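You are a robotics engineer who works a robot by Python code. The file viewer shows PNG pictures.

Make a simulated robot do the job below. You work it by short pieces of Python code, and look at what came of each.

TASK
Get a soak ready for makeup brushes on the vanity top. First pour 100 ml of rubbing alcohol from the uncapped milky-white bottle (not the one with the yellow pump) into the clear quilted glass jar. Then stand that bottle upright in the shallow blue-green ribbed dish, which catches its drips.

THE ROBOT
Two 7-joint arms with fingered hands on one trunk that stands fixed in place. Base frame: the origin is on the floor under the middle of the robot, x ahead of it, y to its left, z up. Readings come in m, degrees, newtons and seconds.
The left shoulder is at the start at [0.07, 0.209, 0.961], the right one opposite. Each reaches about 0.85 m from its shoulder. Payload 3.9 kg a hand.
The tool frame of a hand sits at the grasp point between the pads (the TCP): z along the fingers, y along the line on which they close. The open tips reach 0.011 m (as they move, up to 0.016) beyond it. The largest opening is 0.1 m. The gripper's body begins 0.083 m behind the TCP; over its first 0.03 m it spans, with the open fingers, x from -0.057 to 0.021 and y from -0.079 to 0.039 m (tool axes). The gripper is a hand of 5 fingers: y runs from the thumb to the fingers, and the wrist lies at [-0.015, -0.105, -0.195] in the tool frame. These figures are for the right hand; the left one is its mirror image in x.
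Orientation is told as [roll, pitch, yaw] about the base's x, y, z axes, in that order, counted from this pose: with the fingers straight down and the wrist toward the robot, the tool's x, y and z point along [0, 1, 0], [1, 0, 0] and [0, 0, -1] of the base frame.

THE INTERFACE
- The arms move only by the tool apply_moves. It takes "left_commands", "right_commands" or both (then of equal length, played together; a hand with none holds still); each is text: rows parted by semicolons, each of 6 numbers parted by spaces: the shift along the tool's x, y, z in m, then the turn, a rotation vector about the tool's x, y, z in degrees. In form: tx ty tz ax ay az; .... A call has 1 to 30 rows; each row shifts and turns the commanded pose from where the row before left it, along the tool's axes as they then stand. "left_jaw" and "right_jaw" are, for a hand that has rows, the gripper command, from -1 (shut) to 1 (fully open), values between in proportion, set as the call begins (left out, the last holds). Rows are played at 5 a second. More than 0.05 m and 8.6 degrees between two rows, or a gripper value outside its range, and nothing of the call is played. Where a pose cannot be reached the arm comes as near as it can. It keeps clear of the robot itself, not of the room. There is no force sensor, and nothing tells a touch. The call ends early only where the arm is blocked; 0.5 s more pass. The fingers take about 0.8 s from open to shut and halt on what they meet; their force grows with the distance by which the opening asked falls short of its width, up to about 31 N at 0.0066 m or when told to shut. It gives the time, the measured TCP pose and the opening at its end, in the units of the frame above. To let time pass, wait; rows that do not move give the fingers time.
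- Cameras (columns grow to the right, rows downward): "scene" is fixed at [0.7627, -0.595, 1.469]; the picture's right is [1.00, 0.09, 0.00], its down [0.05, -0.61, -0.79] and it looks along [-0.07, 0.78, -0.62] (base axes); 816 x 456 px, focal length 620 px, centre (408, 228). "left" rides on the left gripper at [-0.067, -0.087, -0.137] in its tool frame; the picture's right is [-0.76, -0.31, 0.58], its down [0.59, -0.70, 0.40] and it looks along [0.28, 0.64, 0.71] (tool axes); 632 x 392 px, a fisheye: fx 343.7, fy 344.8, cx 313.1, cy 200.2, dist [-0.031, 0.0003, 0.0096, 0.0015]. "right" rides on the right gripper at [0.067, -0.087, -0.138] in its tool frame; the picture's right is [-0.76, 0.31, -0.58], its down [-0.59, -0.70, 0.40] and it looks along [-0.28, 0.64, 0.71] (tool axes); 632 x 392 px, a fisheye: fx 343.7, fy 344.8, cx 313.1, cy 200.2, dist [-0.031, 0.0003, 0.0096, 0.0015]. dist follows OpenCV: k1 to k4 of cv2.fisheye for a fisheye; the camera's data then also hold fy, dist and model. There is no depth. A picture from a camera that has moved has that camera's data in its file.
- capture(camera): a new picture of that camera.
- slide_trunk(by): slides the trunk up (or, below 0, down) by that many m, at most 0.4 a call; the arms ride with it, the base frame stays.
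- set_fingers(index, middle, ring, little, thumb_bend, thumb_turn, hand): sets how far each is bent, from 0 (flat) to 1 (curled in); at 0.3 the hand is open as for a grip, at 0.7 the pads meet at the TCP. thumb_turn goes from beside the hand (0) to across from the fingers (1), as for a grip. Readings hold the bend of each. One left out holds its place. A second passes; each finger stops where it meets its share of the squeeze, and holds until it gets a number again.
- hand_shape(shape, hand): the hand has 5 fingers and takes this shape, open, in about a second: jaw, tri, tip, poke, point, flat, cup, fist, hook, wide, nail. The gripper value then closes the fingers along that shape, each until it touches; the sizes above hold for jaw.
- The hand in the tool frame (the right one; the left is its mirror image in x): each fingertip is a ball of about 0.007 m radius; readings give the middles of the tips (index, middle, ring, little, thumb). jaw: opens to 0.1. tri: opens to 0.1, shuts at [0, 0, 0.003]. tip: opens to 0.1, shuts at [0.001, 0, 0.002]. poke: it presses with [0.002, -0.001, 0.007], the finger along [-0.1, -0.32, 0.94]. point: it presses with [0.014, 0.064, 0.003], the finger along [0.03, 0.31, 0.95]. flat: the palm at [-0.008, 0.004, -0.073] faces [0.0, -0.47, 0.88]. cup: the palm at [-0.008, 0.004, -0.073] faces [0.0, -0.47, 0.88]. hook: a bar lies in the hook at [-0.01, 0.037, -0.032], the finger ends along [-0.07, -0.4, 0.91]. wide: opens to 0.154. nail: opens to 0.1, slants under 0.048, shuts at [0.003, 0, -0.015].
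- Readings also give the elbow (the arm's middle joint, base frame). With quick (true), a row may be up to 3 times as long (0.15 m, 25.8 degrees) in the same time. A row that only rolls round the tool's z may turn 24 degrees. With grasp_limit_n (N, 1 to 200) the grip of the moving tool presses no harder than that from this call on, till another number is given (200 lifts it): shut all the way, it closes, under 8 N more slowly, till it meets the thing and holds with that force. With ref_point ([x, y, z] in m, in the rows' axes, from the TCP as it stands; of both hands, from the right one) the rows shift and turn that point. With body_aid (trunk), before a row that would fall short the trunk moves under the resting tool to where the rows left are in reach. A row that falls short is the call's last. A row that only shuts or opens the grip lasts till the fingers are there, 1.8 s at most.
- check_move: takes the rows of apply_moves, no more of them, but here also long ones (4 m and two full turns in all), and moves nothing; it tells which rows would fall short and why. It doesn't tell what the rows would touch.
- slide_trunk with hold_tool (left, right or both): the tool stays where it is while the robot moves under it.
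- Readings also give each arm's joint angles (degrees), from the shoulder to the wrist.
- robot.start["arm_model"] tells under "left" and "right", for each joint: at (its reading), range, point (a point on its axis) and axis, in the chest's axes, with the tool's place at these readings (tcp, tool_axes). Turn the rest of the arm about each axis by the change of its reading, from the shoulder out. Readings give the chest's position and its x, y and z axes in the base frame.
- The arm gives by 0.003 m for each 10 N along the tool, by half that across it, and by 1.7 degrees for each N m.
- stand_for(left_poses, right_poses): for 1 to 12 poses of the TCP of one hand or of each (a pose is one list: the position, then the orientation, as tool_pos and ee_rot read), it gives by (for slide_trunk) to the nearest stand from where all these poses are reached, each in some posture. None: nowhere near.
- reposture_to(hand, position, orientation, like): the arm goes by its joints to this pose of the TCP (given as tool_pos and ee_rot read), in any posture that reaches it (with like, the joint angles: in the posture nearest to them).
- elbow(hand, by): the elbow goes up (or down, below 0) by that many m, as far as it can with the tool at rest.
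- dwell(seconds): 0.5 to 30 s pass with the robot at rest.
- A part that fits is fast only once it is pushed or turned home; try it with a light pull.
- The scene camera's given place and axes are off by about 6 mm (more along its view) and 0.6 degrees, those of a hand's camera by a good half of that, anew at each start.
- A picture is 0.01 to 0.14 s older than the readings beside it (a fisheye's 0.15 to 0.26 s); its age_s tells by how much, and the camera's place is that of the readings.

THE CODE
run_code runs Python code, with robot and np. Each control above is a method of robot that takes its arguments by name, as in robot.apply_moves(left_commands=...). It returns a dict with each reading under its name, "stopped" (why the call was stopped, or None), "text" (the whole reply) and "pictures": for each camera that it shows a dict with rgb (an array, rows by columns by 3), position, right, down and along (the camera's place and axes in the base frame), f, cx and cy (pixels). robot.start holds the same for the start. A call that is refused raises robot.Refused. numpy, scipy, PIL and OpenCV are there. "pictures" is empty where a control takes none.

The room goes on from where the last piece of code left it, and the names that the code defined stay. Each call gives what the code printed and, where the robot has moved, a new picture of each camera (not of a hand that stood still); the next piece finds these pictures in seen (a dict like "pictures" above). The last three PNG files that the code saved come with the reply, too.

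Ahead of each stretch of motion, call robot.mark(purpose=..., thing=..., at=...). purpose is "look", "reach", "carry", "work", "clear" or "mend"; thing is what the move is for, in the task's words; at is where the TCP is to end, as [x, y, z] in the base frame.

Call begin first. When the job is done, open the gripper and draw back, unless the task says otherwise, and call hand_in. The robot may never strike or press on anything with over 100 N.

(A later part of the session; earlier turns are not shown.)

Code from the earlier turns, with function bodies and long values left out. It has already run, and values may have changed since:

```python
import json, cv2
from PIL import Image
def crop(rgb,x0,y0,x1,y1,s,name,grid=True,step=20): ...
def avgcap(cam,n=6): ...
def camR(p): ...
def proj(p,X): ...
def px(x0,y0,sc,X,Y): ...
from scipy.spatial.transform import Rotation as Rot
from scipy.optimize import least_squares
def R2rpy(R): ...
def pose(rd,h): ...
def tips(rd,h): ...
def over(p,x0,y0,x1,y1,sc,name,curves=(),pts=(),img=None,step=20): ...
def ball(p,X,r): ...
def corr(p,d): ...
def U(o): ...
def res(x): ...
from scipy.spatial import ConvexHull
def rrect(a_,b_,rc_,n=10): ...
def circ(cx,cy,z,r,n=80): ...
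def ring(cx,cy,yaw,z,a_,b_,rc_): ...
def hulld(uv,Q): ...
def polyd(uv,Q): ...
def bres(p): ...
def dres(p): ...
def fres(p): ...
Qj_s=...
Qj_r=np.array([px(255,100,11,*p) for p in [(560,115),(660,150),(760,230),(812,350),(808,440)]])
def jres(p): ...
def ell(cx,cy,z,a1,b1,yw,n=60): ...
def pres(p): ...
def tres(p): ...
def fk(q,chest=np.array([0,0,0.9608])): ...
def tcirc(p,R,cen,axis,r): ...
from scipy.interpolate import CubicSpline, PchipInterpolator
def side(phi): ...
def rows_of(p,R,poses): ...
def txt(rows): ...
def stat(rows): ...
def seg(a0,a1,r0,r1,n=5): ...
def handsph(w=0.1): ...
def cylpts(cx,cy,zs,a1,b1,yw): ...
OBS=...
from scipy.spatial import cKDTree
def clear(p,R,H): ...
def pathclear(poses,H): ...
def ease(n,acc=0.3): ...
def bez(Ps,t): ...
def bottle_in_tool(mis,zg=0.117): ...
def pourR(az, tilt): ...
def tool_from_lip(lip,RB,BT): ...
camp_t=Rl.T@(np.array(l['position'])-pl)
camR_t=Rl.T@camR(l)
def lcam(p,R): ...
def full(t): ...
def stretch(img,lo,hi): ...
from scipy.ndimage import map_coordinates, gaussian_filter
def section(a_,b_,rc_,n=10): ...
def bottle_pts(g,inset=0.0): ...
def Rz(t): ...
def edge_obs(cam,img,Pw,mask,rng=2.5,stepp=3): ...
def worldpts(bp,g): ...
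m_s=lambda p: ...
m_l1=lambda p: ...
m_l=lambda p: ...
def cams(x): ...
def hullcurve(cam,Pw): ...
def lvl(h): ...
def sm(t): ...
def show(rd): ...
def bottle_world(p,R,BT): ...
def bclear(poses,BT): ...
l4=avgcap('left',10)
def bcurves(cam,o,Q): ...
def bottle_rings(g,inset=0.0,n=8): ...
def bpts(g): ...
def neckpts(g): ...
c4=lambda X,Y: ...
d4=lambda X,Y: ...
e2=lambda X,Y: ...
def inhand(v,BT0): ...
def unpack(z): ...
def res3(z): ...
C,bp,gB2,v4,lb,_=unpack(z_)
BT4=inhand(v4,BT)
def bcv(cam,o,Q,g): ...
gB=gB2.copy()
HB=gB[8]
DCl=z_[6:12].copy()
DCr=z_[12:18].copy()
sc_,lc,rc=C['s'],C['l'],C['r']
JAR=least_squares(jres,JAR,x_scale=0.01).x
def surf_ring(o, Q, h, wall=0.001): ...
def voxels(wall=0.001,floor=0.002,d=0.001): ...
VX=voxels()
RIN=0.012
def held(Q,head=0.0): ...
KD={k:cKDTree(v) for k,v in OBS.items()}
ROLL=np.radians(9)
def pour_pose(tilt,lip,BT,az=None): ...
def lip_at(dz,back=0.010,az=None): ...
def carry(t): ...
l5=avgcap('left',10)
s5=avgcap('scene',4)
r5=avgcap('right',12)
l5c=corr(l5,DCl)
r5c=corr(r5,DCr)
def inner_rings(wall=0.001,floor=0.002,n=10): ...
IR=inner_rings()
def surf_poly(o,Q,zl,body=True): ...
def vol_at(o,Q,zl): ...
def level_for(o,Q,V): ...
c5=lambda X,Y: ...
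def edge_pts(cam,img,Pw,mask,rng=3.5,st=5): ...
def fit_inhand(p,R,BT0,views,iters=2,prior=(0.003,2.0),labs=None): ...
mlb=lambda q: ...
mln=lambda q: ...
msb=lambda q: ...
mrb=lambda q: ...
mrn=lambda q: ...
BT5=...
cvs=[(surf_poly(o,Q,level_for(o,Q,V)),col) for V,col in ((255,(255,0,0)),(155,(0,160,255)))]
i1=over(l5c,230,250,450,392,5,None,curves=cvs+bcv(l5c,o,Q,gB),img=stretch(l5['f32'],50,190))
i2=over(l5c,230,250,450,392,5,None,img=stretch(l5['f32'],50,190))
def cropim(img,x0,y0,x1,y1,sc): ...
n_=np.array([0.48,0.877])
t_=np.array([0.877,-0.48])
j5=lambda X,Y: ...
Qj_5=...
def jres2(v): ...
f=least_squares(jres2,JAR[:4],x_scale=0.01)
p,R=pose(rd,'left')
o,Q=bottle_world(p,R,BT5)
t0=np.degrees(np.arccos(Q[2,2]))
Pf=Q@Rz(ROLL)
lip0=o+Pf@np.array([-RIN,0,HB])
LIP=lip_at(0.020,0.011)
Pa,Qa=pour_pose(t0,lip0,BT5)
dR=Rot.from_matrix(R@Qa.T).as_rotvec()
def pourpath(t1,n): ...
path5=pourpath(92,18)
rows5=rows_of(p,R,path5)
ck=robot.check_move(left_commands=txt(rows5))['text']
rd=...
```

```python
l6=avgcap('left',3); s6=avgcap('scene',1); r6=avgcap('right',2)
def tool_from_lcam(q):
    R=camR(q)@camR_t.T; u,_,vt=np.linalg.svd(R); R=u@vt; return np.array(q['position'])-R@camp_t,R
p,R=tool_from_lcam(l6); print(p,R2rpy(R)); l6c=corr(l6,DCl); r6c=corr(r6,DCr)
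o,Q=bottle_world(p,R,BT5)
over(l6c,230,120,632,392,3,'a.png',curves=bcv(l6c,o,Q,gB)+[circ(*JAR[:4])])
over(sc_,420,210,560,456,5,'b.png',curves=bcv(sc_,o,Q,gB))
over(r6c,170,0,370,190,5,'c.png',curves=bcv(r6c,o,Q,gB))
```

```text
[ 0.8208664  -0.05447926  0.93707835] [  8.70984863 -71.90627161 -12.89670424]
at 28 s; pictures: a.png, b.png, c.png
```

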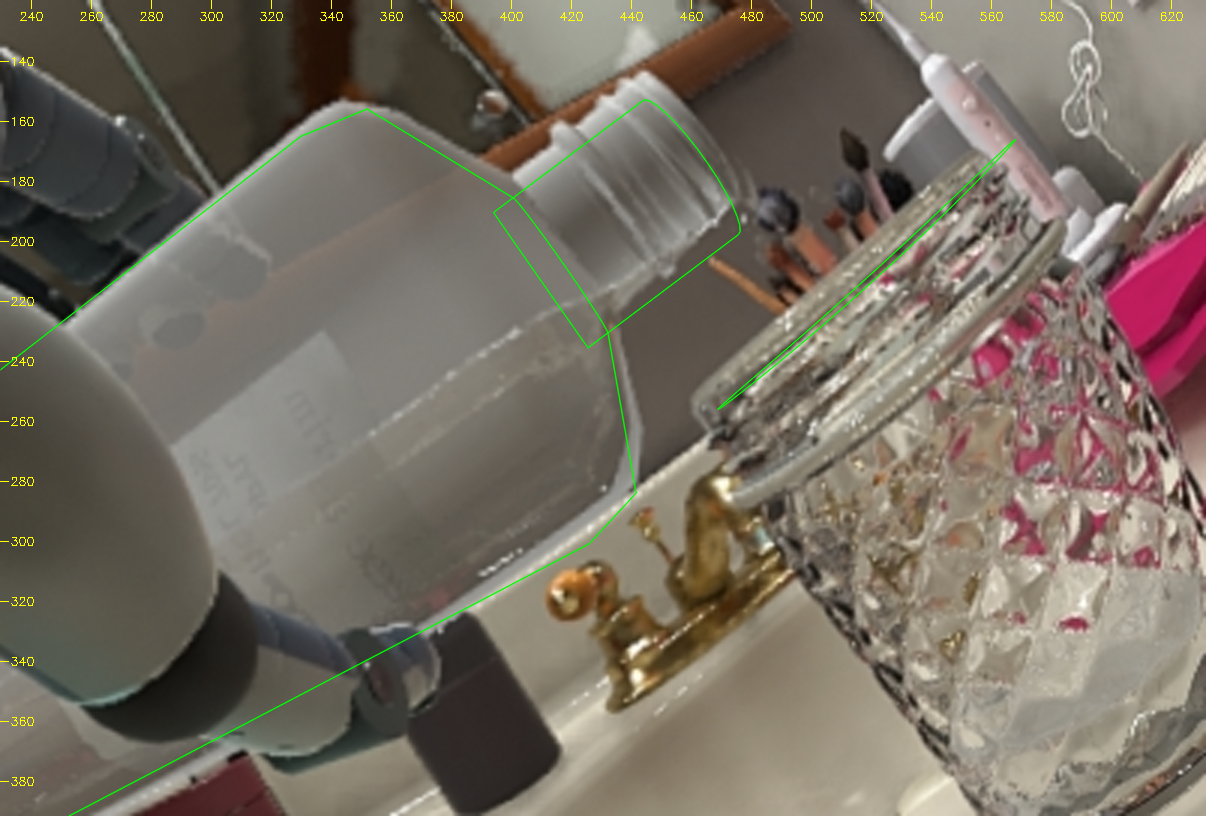

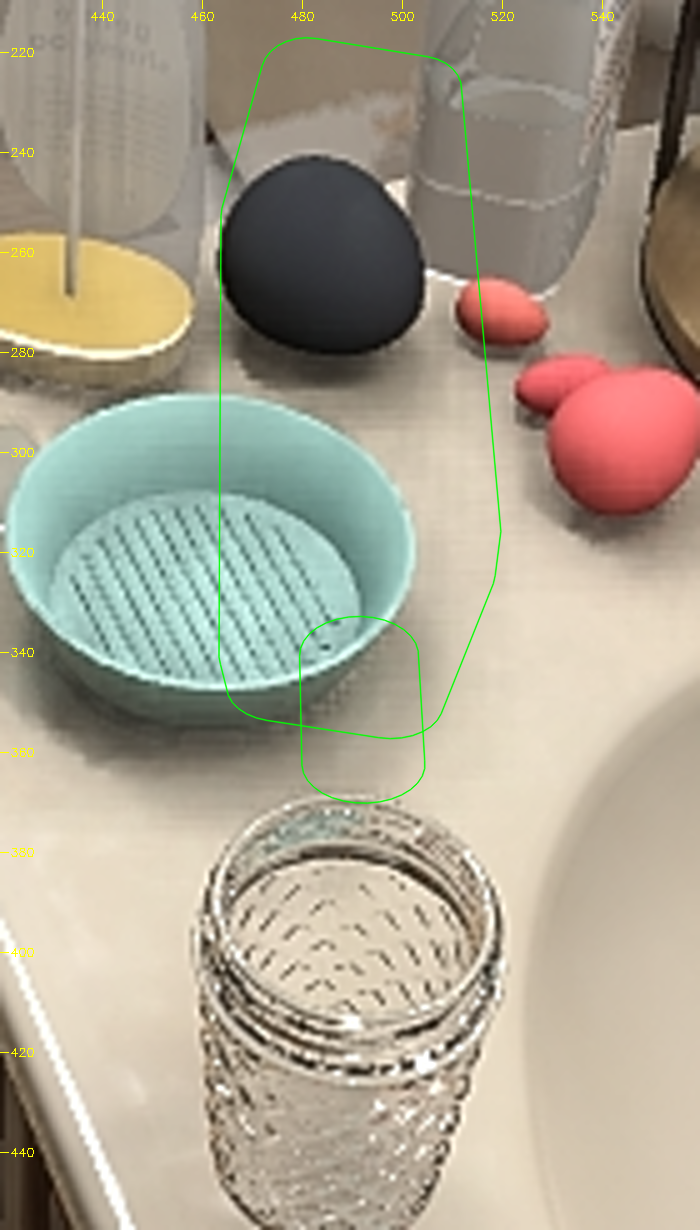

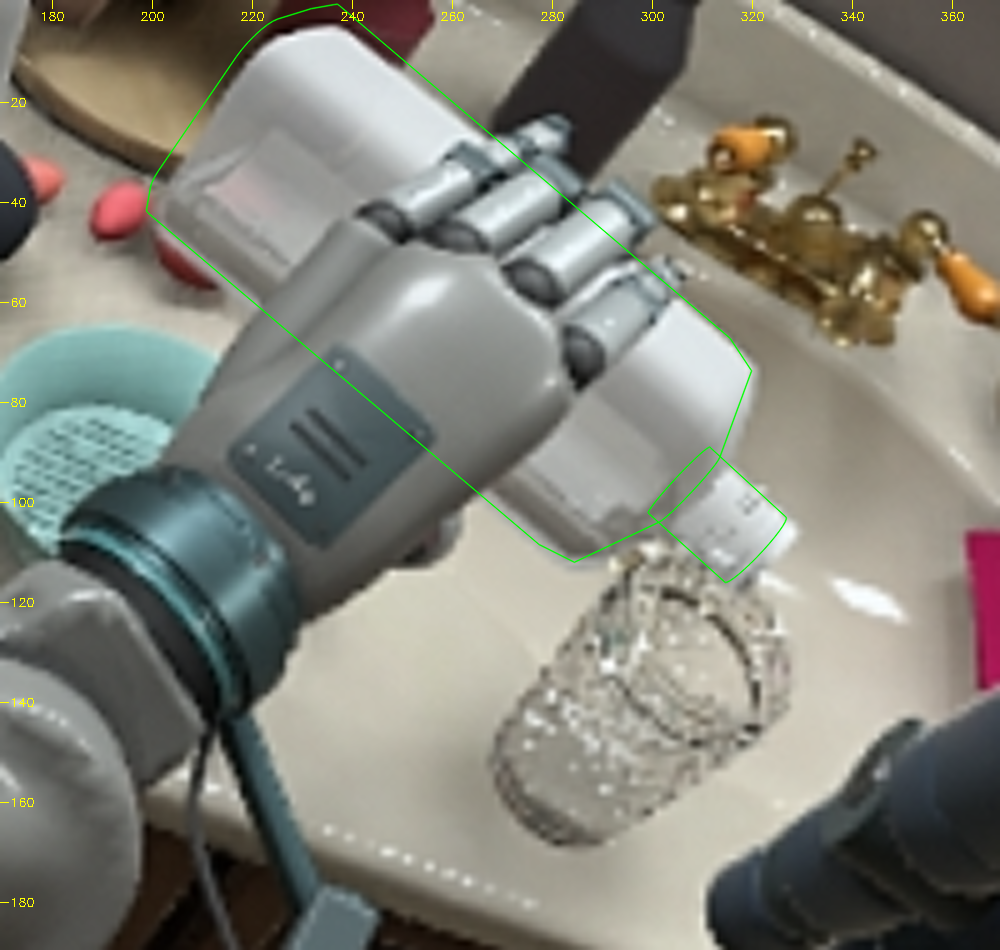

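```python
c6=lambda X,Y: px(230,120,3,X,Y)
def fit_world(o0,Q0,lcamp,views,manual=None,iters=2,rng0=4,sigs=(1.0,1.0,1.0),labs=None,pri=(0.004,3.0),quiet=False):
    B=bpts(gB); N=neckpts(gB); v=np.zeros(12); cen=np.array([0,0,0.12])
    def st(v):
        Q=Rot.from_rotvec(v[3:6]).as_matrix()@Q0; o=o0+Q0@cen+v[:3]-Q@cen
        return o,Q,[corr(lcamp,DCl+v[6:])]+[w[0] for w in views[1:]]
    for it in range(iters):
        o,Q,cs=st(v); Es=[]
        for k,(cam,(c_,img,mb,mn)) in enumerate(zip(cs,views)):
            if k==0 and manual is not None and it==0: Es.append(manual); continue
            if manual is not None and it==0: Es.append(([],[])); continue
            rg=rng0 if it==(1 if manual is not None else 0) and (k>0 or manual is None) else 2.5
            Es.append((edge_obs(cam,img,B@Q.T+o,mb,rg,4),edge_obs(cam,img,N@Q.T+o,mn,rg,3) if mn else []))
        def f(v):
            o,Q,cs=st(v); out=list(v[:3]/pri[0])+list(v[3:6]/np.radians(pri[1]))+list(v[6:9]/0.0015)+list(v[9:]/np.radians(0.12))
            for cam,sig,(Eb,En) in zip(cs,sigs,Es):
                if len(Eb): out+=list(hulld(proj(cam,B@Q.T+o),Eb)/sig)
                if len(En): out+=list(hulld(proj(cam,N@Q.T+o),En)/sig)
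            if labs is not None: out+=list(((proj(cs[0],np.array([[lb[0],lb[1],lb[2]]])@Q.T+o)-labs)/0.6).ravel())
            return np.array(out)
        so=least_squares(f,v,x_scale=0.01,loss='soft_l1'); v=so.x
    o,Q,cs=st(v)
    if not quiet: print('d mm',np.round(v[:3]*1000,1),'deg',np.round(np.degrees(v[3:6]),2),'cam',np.round(v[6:9]*1000,1),np.round(np.degrees(v[9:]),2),'rms',round(np.sqrt(np.mean(so.fun**2)),2),[(len(a1),len(b1)) for a1,b1 in Es],'tilt',round(np.degrees(np.arccos(Q[2,2])),2))
    return o,Q,cs[0]
man=(np.array([c6(*q) for q in [(100,297),(230,180),(320,108),(350,99),(410,112),(490,158),(620,350),(638,420),(635,470),(605,520),(500,588),(440,622),(250,752),(150,805)]]),np.array([c6(*q) for q in [(540,148),(590,112),(645,73),(700,125),(735,195),(645,288)]]))
mlb6=lambda q: (q[0]>262 and q[1]<235 and q[0]<394) or (q[0]>378 and q[1]>238 and q[1]<335) or (q[0]<170 and 345<q[1]<388) or (255<q[0]<292 and 365<q[1]<388)
mln6=lambda q: (403<q[0]<411 and q[1]<190) or (437<q[0]<446 and q[1]>205) or (q[0]>447 and 147<q[1]<172)
msb6=lambda q: (q[0]>505 and q[1]<350 and not 245<q[1]<300) or (q[1]>290 and q[0]<475 and not 312<q[1]<342) or (q[1]<238)
msn6=lambda q: 348<q[1]<368
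mrb6=lambda q: (q[0]<255 and q[1]<56 and q[1]>2) or (q[0]>308 and q[1]<84) or (q[0]>268 and q[0]<293 and q[1]>98)
mrn6=lambda q: q[0]>316 and q[1]<112
p6,R6=p,R
o6,Q6,l6f=fit_world(o,Q,l6,[(None,l6['f32'],mlb6,mln6),(sc_,s6['f32'],msb6,msn6),(r6c,r6['f32'],mrb6,mrn6)],manual=man,iters=3,rng0=5,labs=np.array([c6(327,333)]))
print('held',held(Q6),'with 1,2,3 mm head',[held(Q6,h) for h in (0.001,0.002,0.003)])
cvs=[(surf_poly(o6,Q6,level_for(o6,Q6,V)),col) for V,col in ((215,(255,0,0)),)]
i1=over(l6f,270,160,500,330,5,None,curves=cvs+bcv(l6f,o6,Q6,gB),img=stretch(l6['f32'],50,190))
Image.fromarray(i1).save('a.png')
i1=over(sc_,440,210,550,456,5,None,curves=bcv(sc_,o6,Q6,gB),img=s6['rgb']); i2=over(sc_,440,210,550,456,5,None,img=s6['rgb'])
Image.fromarray(np.hstack([i1,i2])).save('b.png')
over(r6c,190,0,340,175,6,'c.png',curves=bcv(r6c,o6,Q6,gB)+cvs)
```

```text
d mm [ 2.7 -3.4 -3.9] deg [-2.34 -0.19 -1.82] cam [3.7 2.4 1.5] [-0.1  -0.13 -0.14] rms 0.95 [(80, 18), (40, 13), (38, 8)] tilt 89.61
held 224.843 with 1,2,3 mm head [np.float64(234.469), np.float64(244.307), np.float64(254.149)]
at 28 s; pictures: a.png, b.png, c.png
```

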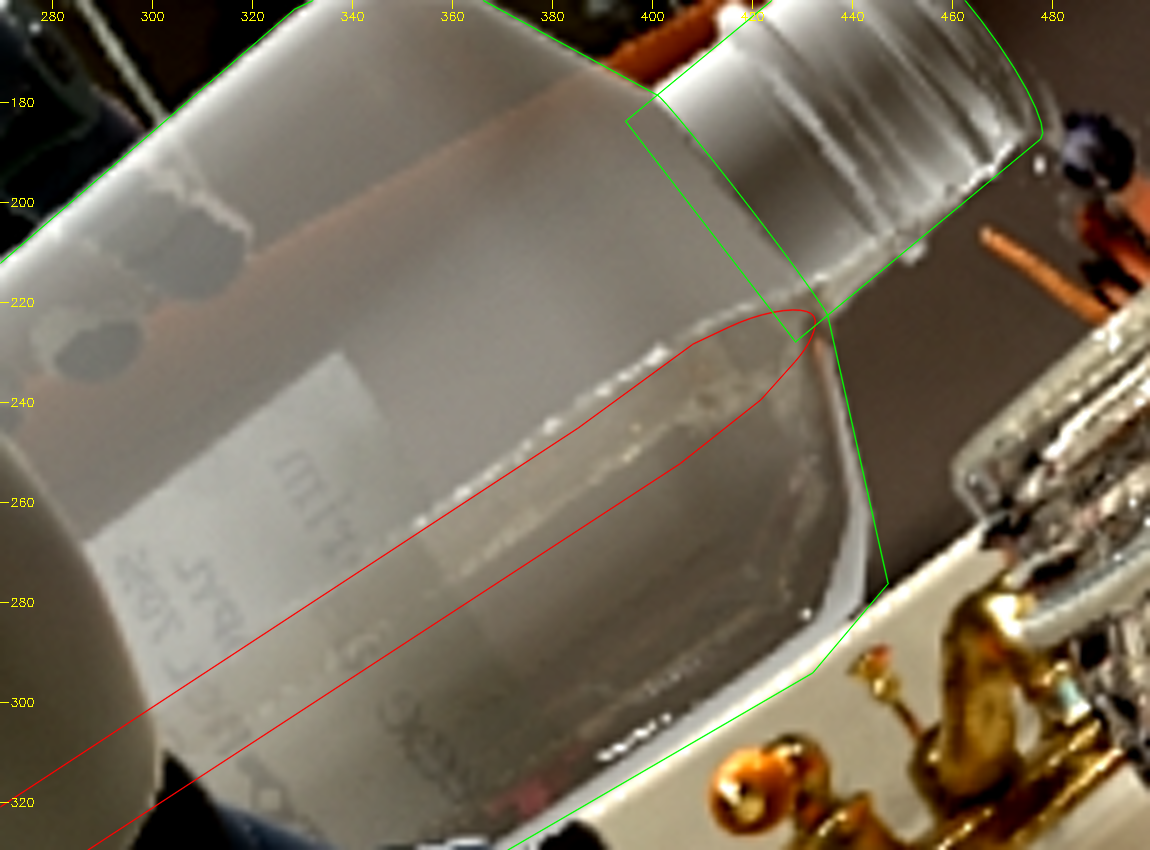

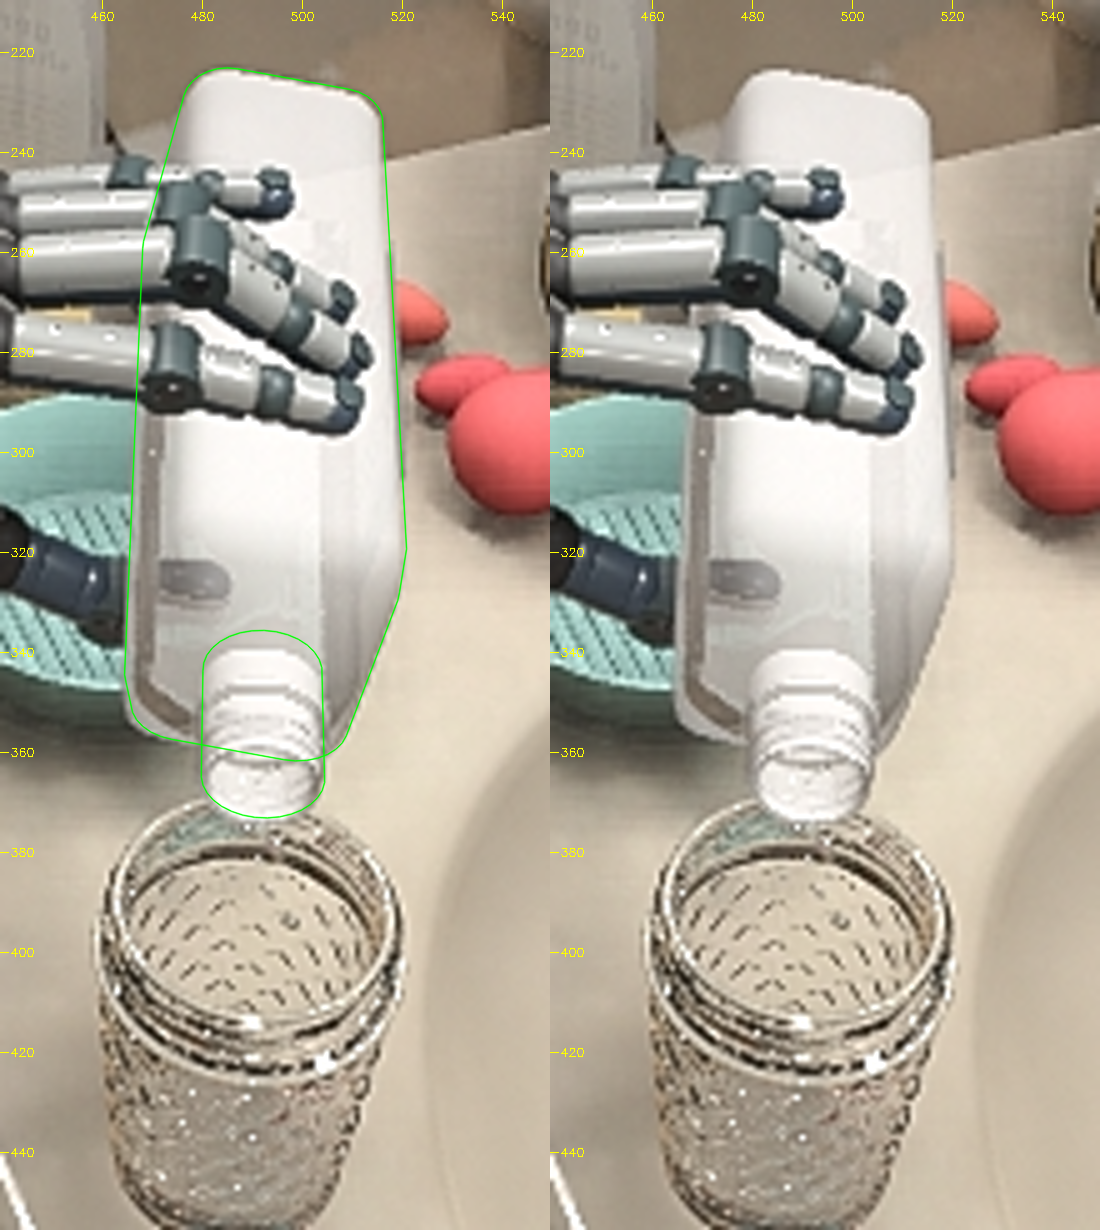

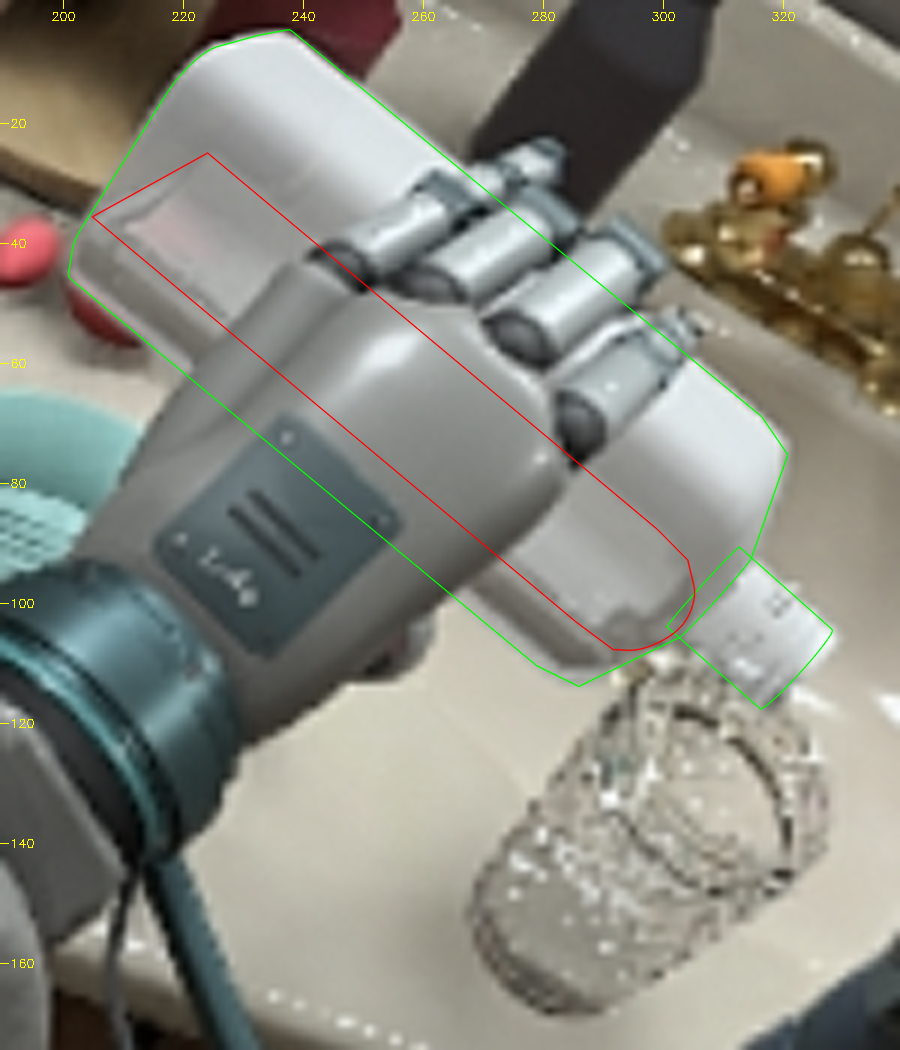

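```python
def lip_of(o,Q):
    n=Q[2]; d=-n[:2]/np.hypot(*n[:2]); return o+Q@np.array([RIN*d[0],RIN*d[1],HB])
def tilt_path(p,R,o,Q,dt,n,shift=np.zeros(3),acc=0.5):
    L=lip_of(o,Q); ax_=np.cross([0,0,1.],Q[:,2]); ax_/=np.linalg.norm(ax_); out=[]
    for t in ease(n,acc):
        M=Rot.from_rotvec(ax_*np.radians(dt*t)).as_matrix(); out.append((L+M@(p-L)+shift*t,M@R))
    return out
print('lip',lip_of(o6,Q6),JAR[:3])
p,R=pose(rd,'left')
path6=tilt_path(p,R,o6,Q6,2.5,6); rows6=rows_of(p,R,path6); print(stat(rows6))
rd=robot.apply_moves(left_commands=txt(rows6)); show(rd); first=rd['pictures']['left']
rd=robot.dwell(seconds=2.5); show(rd)
l7=avgcap('left',1); s7=avgcap('scene',1); r7=avgcap('right',1)
Image.fromarray(cv2.resize(np.hstack([first['rgb'][130:392,300:632],l7['rgb'][130:392,300:632]]),None,fx=2,fy=2,interpolation=cv2.INTER_CUBIC)).save('a.png')
```

```text
lip [ 0.82319605 -0.1425445   0.91857178] [ 0.82363261 -0.15135039  0.89729433]
(6, np.float64(0.0012), np.float64(0.76))
time: 32.8
left_tool_pos: [0.823, -0.055, 0.9381]
left_ee_rot: [16.1, -71.1, -20.0]
left_grip_width: 0.0626
left_shape: jaw
left_bend: [0.44, 0.44, 0.45, 0.33, 0.43, 0.98]
left_fingertips: [[-0.0058, 0.0406, 0.0041], [0.0108, 0.0384, 0.0036], [0.0275, 0.038, -0.0002], [0.0429, 0.0524, -0.0199], [-0.0035, -0.0448, 0.0039]]
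left_joint angles: [108.0, -6.0, 38.4, 53.3, -17.9, 63.1, -58.4]
left_elbow: [0.3509, 0.1606, 1.0226]
left joints allow a turn about the tool's z of: [110.0, -50.0]
chest position: [-0.0003, 0.0005, 0.9595]
Traceback (most recent call last):
  File "code28", line 12, in <module>
    rd=robot.apply_moves(left_commands=txt(rows6)); show(rd); first=rd['pictures']['left']
                                                                    ~~~~~~~~~~~~~~^^^^^^^^
KeyError: 'left'
at 33 s; pictures: scene, left
```

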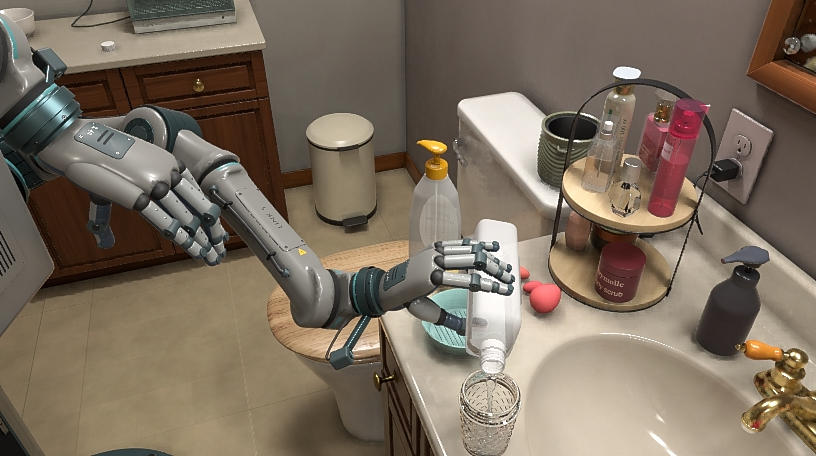

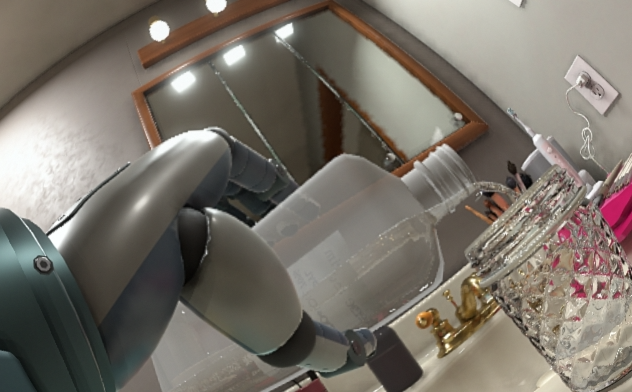

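```python
first=seen['left']
l7=avgcap('left',2); s7=avgcap('scene',1); r7=avgcap('right',2)
Rrel=Rot.from_rotvec(np.cross([0,0,1.],Q6[:,2])/np.linalg.norm(np.cross([0,0,1.],Q6[:,2]))*np.radians(2.5)).as_matrix(); L6=lip_of(o6,Q6)
o7,Q7,l7f=fit_world(L6+Rrel@(o6-L6),Rrel@Q6,l7,[(None,l7['f32'],mlb6,mln6),(sc_,s7['f32'],msb6,msn6),(corr(r7,DCr),r7['f32'],mrb6,mrn6)],iters=3,rng0=5,labs=np.array([c6(327,333)]))
print('held',held(Q7))
cvs=[(surf_poly(o7,Q7,level_for(o7,Q7,V)),col) for V,col in ((190,(255,0,0)),)]
i1=over(l7f,270,160,500,330,4,None,curves=cvs+bcv(l7f,o7,Q7,gB),img=stretch(l7['f32'],50,190))
i2=over(l7f,270,160,500,330,4,None,img=stretch(l7['f32'],50,190))
Image.fromarray(np.vstack([i1,i2])).save('a.png')
Image.fromarray(cv2.resize(np.hstack([l6['rgb'][150:392,450:632],first['rgb'][150:392,450:632],l7['rgb'][150:392,450:632]]),None,fx=3,fy=3,interpolation=cv2.INTER_CUBIC)).save('b.png')
Image.fromarray(cv2.resize(np.hstack([q['rgb'][355:456,450:530] for q in (s5,s6,s7)]),None,fx=6,fy=6,interpolation=cv2.INTER_CUBIC)).save('c.png')
```

```text
d mm [0.2 0.6 1. ] deg [-0.44 -0.45 -0.14] cam [2.1 1.3 1.9] [-0.04 -0.1   0.  ] rms 0.93 [(71, 17), (40, 14), (38, 10)] tilt 91.68
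held 184.055
at 38 s; pictures: a.png, b.png, c.png
```

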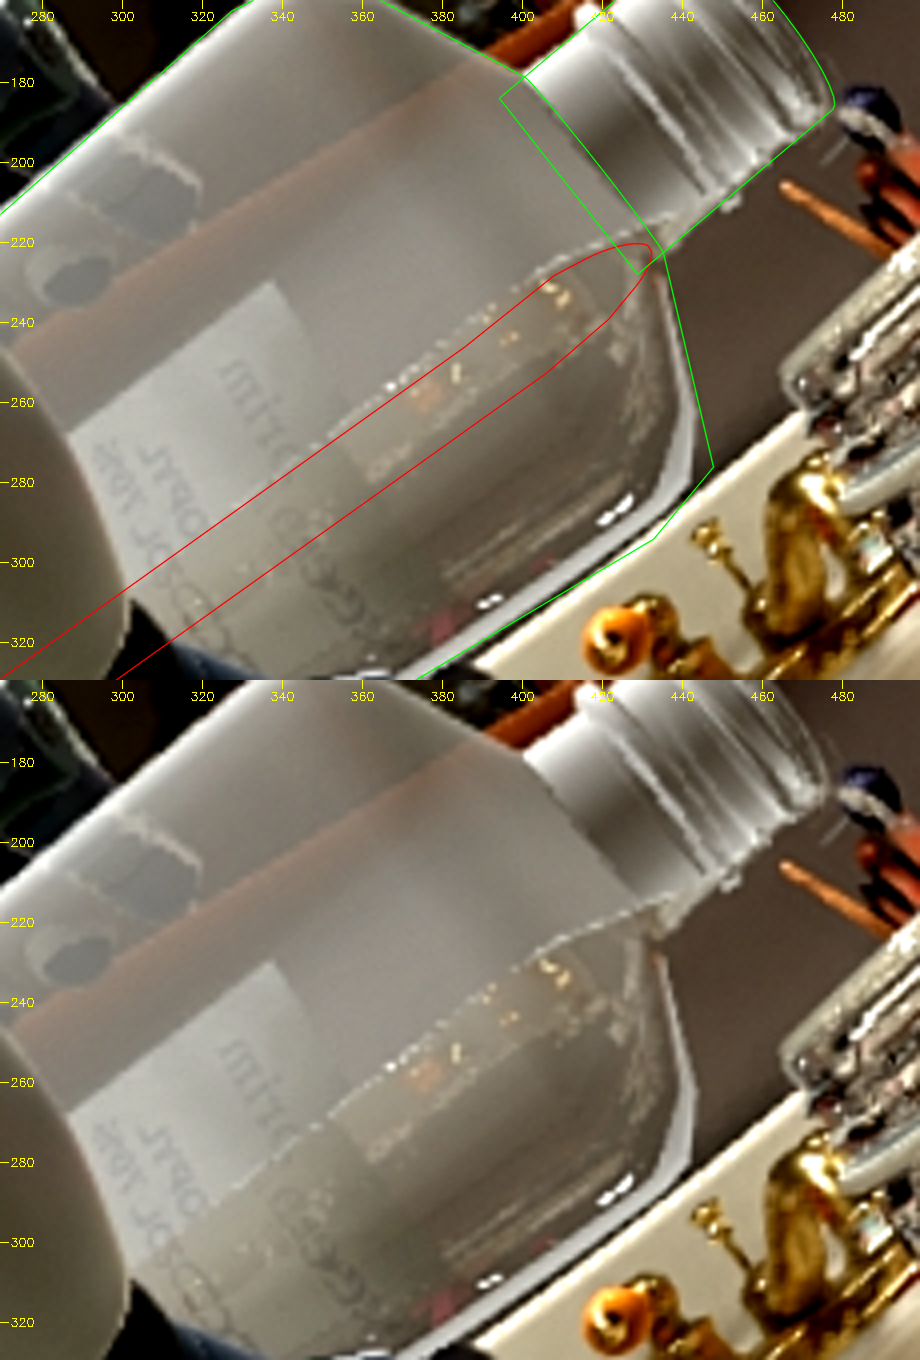

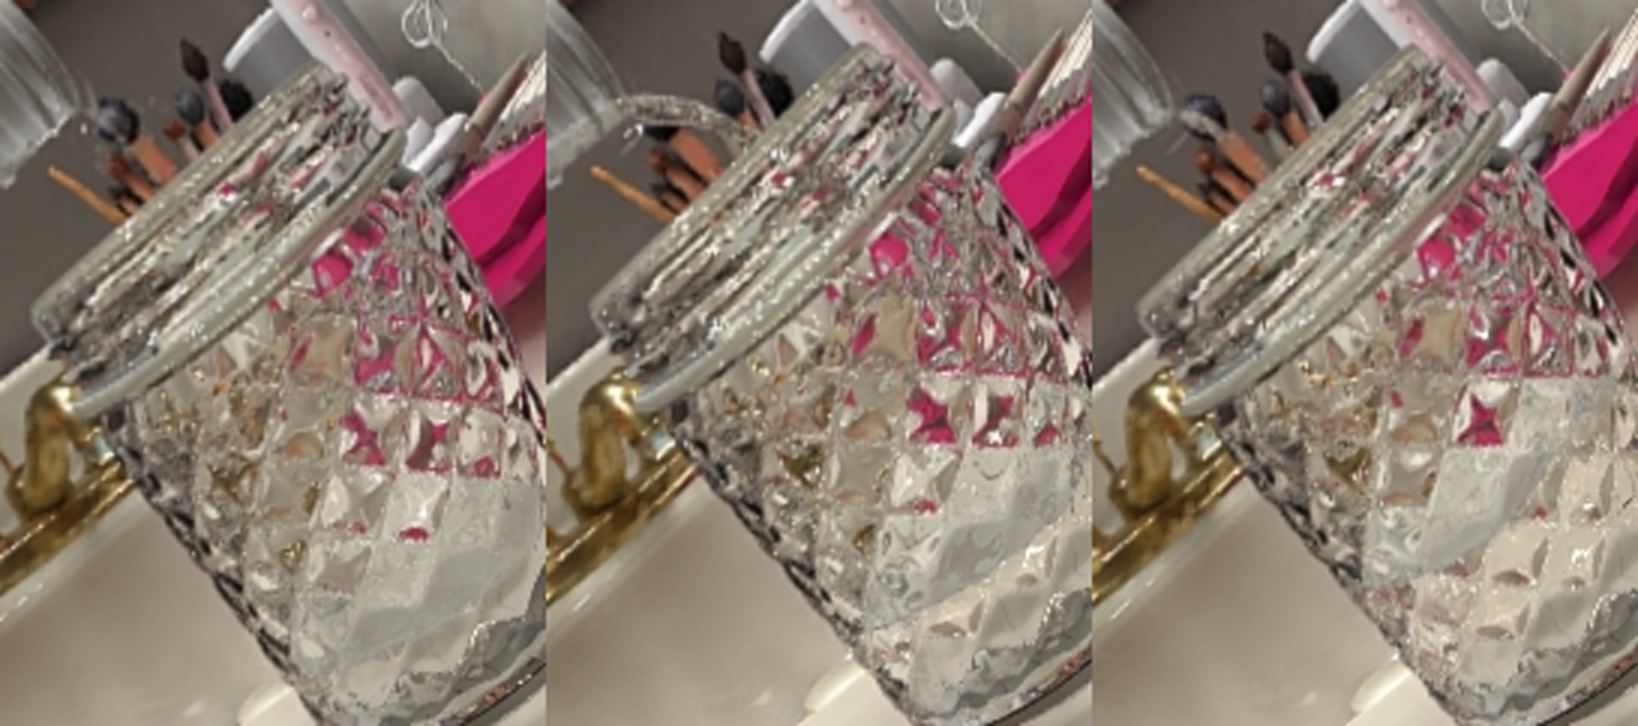

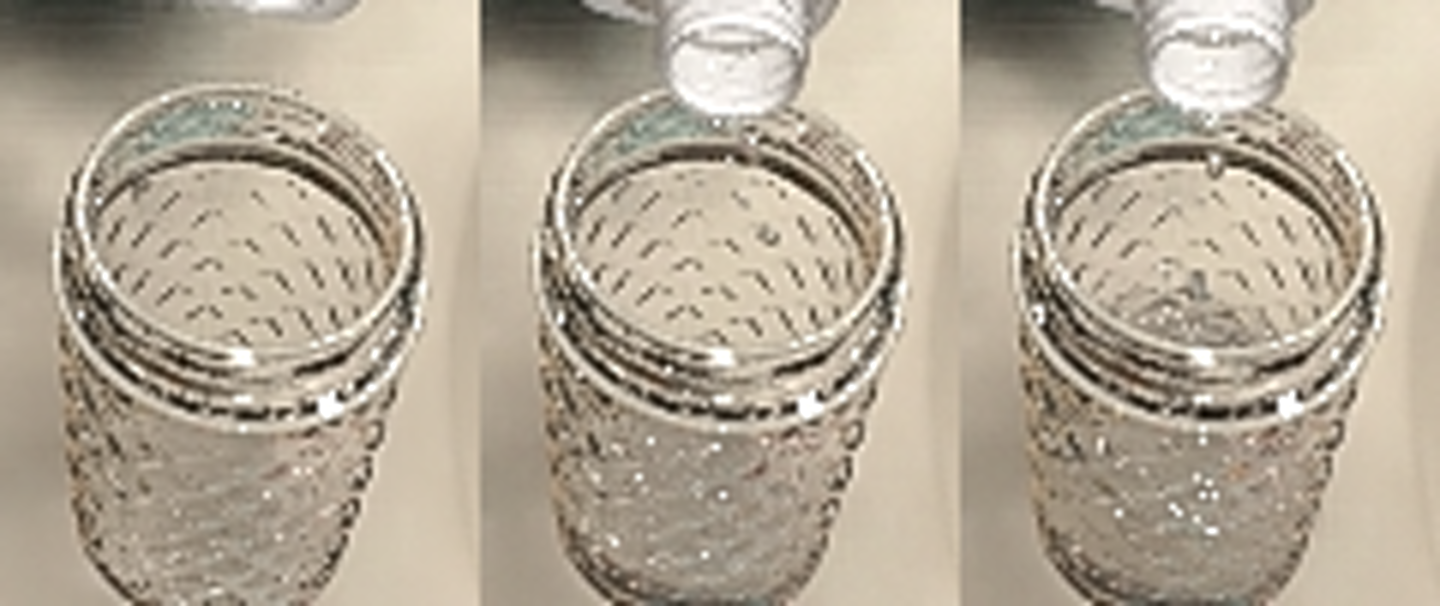

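```python
l8=avgcap('left',4); s8=avgcap('scene',2)
print(np.round(l8['position']-l7['position'],4))
# jar pose as seen from the hand camera: rim and outline
def jar_fit(cam,rim,sides):
    def f(v):
        cxj,cyj,zt,r1,r0=v; out=list(hulld(proj(cam,circ(cxj,cyj,zt,0.0322)),rim)/1.5)
        B=np.vstack([circ(cxj,cyj,zt-0.026,r1),circ(cxj,cyj,zt-0.09,r0)]); out+=list(hulld(proj(cam,B),sides)/1.0)
        return np.r_[out,(cxj-JAR[0])/0.002,(cyj-JAR[1])/0.003,(zt-JAR[2])/0.003]
    so=least_squares(f,[JAR[0],JAR[1],JAR[2],0.034,0.029],x_scale=0.01); print(np.round(so.x,4),np.round(so.fun,1)); return so.x
cvs=[circ(JAR[0],JAR[1],JAR[2],0.0325)]+[(circ(JAR[0],JAR[1],z,0.0275),col) for z,col in ((0.81,(255,0,0)),(0.825,(0,160,255)),(0.84,(255,255,0)))]
i1=over(l7f,450,150,632,392,4,None,curves=cvs,img=l8['rgb']); i2=over(l7f,450,150,632,392,4,None,img=stretch(l8['f32'],60,230))
Image.fromarray(np.hstack([i1,i2])).save('a.png')
i1=over(sc_,450,355,530,456,8,None,curves=cvs,img=s8['rgb'],step=10); i2=over(sc_,450,355,530,456,8,None,img=s8['rgb'],step=10)
Image.fromarray(np.hstack([i1,i2])).save('b.png')
over(l7f,520,280,632,392,8,'c.png',img=stretch(l6['f32'],60,230),step=10)
```

```text
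[-0.0001  0.      0.    ]
at 43 s; pictures: a.png, b.png, c.png
```

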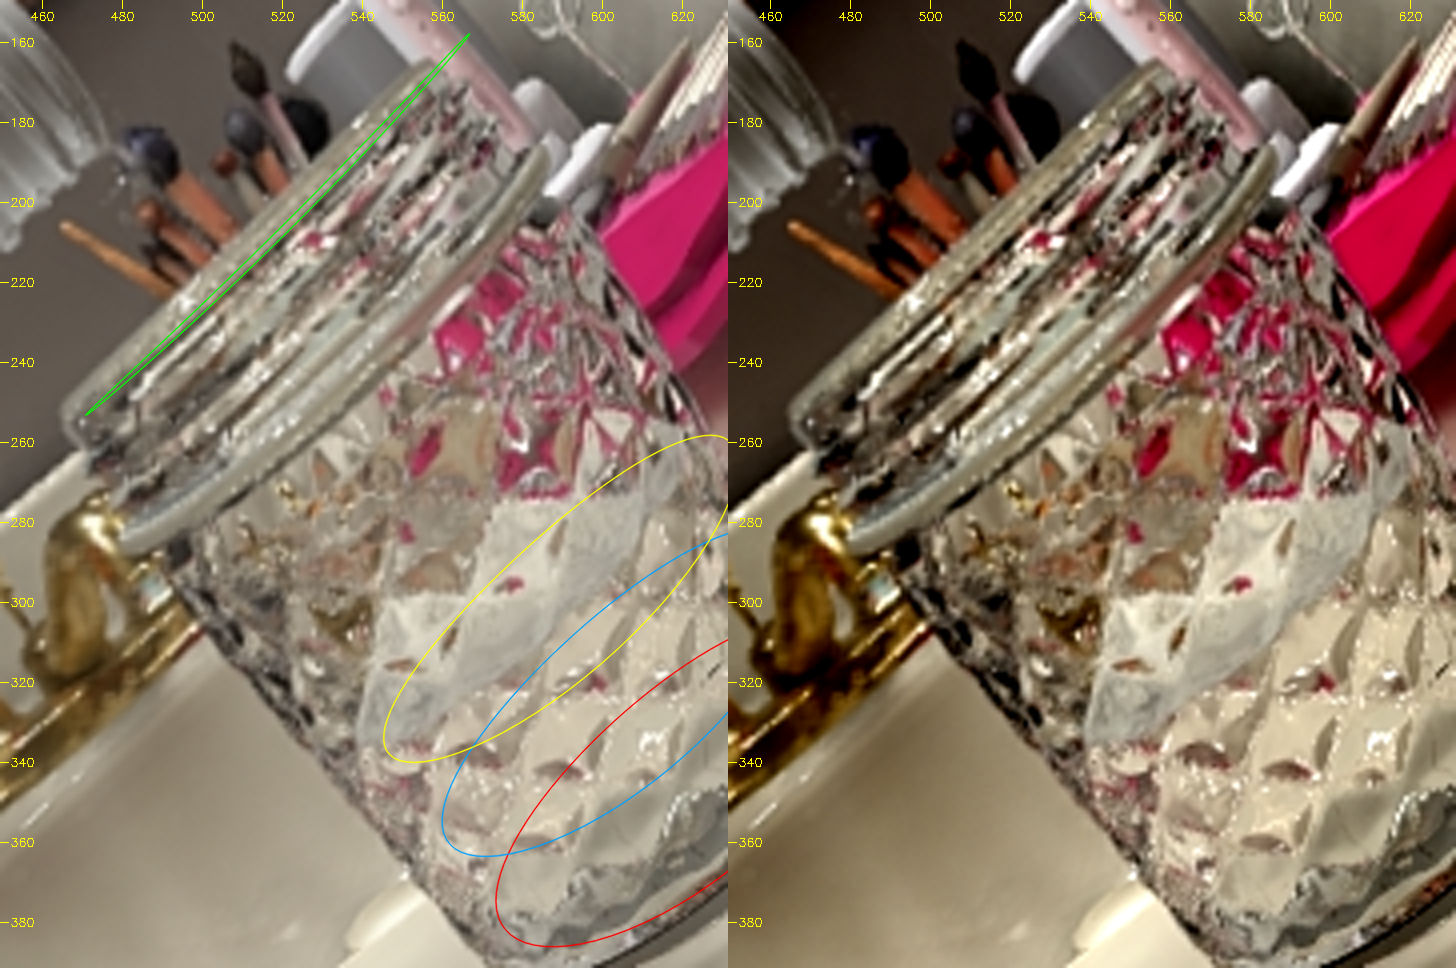

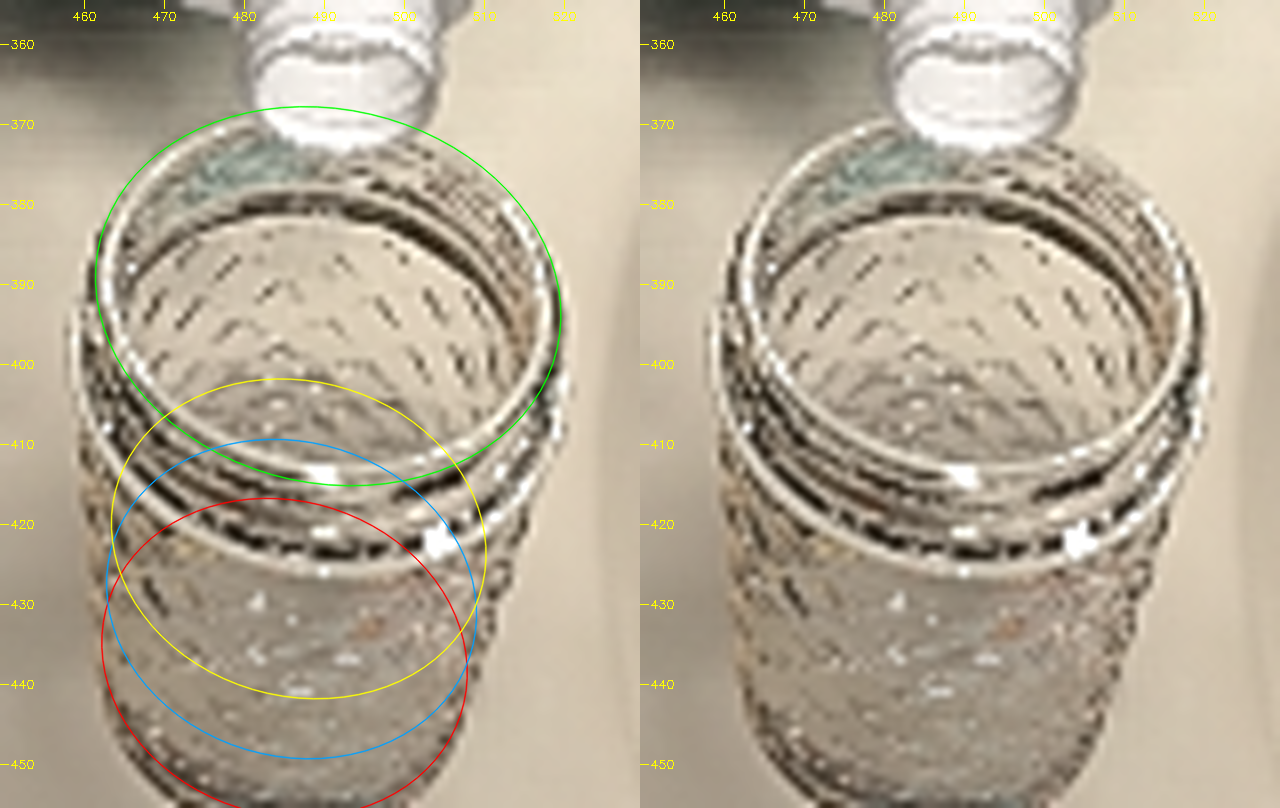

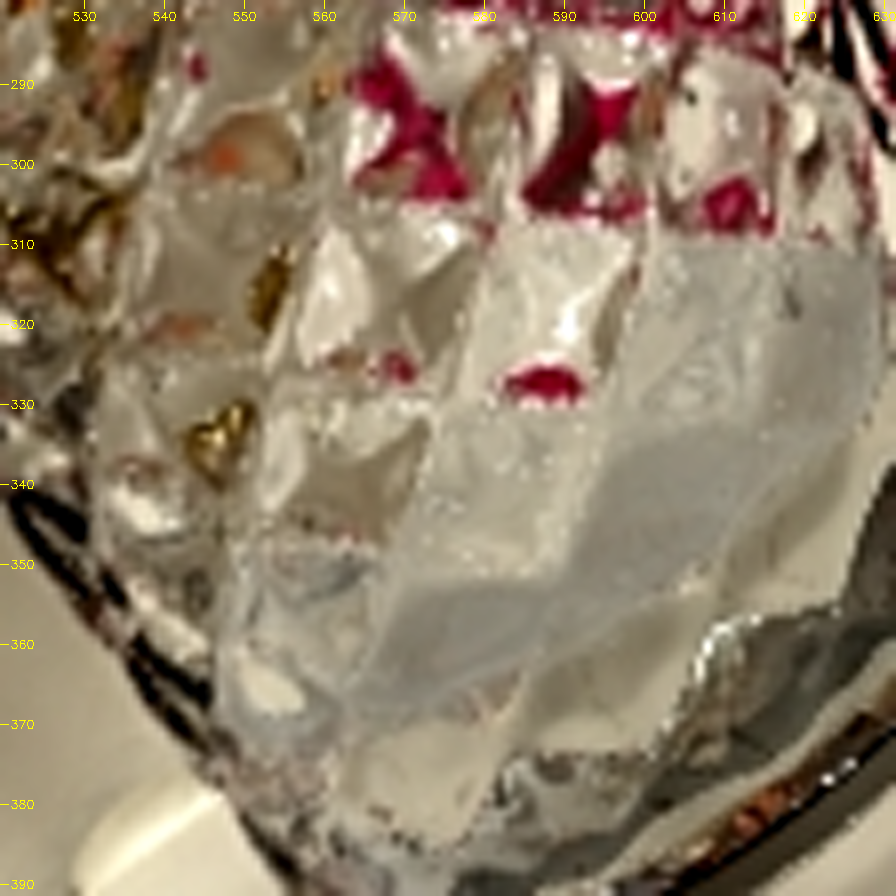

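```python
e8=lambda X,Y: px(450,150,4,X,Y)
l8c=corr(l8,DCl)
rim8=np.array([e8(*q) for q in [(62,410),(90,378),(200,263),(300,168),(400,80),(432,60)]])
sid8=np.array([e8(*q) for q in [(168,572),(230,657),(300,735),(370,818),(440,905),(480,955),(572,215),(610,265),(660,345),(700,415),(725,460)]])
J8=jar_fit(l8c,rim8,sid8)
near8=np.array([e8(*q) for q in [(400,745),(440,712),(480,685),(540,648),(600,600),(650,540),(675,490)]])
near6=np.array([px(520,280,8,*q) for q in [(280,745),(340,730),(420,690),(520,630),(640,580),(740,500),(830,420)]])
l6c=corr(l6,DCl)
J6=jar_fit(l6c,np.array([c6(*q) for q in [(693,397),(720,368),(800,292),(890,218),(960,162),(980,152)]]),np.array([c6(*q) for q in [(775,535),(830,612),(890,695),(950,775),(1080,268),(1130,350),(1170,425),(1200,485)]]))
for nm,cam,J,pts_ in (('l8',l8c,J8,near8),('l6',l6c,J6,near6)):
    for rr in (0.027,0.029):
        f=least_squares(lambda v:hulld(proj(cam,circ(J[0],J[1],J[2]-v[0],rr)),pts_),[0.06],x_scale=0.01); print(nm,rr,'below rim',np.round(f.x,4),np.round(f.fun,1))
far8=np.array([px(450,355,8,*q) for q in [(195,400),(240,378),(290,370),(345,381),(390,402),(430,435)]])
fj=least_squares(lambda v:hulld(proj(sc_,circ(v[0],v[1],JAR[2],v[2])),Qj_s),[JAR[0],JAR[1],0.033],x_scale=0.01).x; print(fj)
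for rr in (0.026,0.028,0.030):
    f=least_squares(lambda v:hulld(proj(sc_,circ(fj[0],fj[1],JAR[2]-v[0],rr)),far8),[0.06],x_scale=0.01); print('scene',rr,np.round(f.x,4),np.round(f.fun,1))
# bottle: surface line now
r8=avgcap('right',6)
o8,Q8,l8f=fit_world(o7,Q7,l8,[(None,l8['f32'],mlb6,mln6),(sc_,s8['f32'],msb6,msn6),(corr(r8,DCr),r8['f32'],mrb6,mrn6)],iters=3,rng0=4,labs=np.array([c6(327,333)]))
print('held',held(Q8))
cvs=[(surf_poly(o8,Q8,level_for(o8,Q8,V)),col) for V,col in ((185,(255,0,0)),)]
i1=over(l8f,130,180,480,392,3,None,curves=cvs+bcv(l8f,o8,Q8,gB),img=stretch(l8['f32'],50,190))
i2=over(l8f,130,180,480,392,3,None,img=stretch(l8['f32'],50,190))
Image.fromarray(np.vstack([i1,i2])).save('a.png')
over(l8c,450,150,632,392,4,'b.png',curves=[circ(J8[0],J8[1],J8[2]-d,r) for d,r in ((0,0.0322),(0.026,J8[3]),(0.09,J8[4]),(0.097,J8[4]-0.002))])
```

```text
[ 0.8242 -0.1482  0.9009  0.0334  0.0286] [-0.3  0.2  1.   0.6 -0.7  1.3  2.7  0.3 -0.6 -0.8 -0.3  0.5 -1.9 -0.4
  0.5  0.5  0.3  0.3  1.   1.2]
[ 0.8233 -0.1472  0.9011  0.033   0.0291] [-0.1  0.4  1.1 -0.1 -0.7  1.3 -0.2  0.1  0.3 -0.1 -0.2  0.2  0.2 -0.4
 -0.2  1.4  1.3]
l8 0.027 below rim [0.0551] [ 2.2 -1.5 -2.2 -0.6  1.   1.2  0.3]
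l8 0.029 below rim [0.0542] [ 1.7 -1.5 -2.  -0.3  1.2  1.2 -0.2]
l6 0.027 below rim [0.0746] [ 2.   0.7 -1.4 -2.9  0.   0.4  1.8]
l6 0.029 below rim [0.0735] [ 0.9  0.2 -1.4 -2.6  0.4  0.7  1.9]
[ 0.82374949 -0.15256936  0.03273881]
scene 0.026 [0.0523] [-0.4  0.1  0.5  0.2 -0.1 -0.4]
scene 0.028 [0.0553] [-0.7  0.1  0.6  0.3 -0.  -0.6]
scene 0.03 [0.0582] [-0.9  0.2  0.8  0.5  0.  -0.7]
d mm [ 0.   0.1 -0.2] deg [-0.08 -0.12  0.03] cam [2.2 1.7 1.9] [-0.03 -0.09  0.01] rms 0.92 [(80, 19), (41, 13), (37, 10)] tilt 91.6
held 185.617
at 47 s; pictures: a.png, b.png
```

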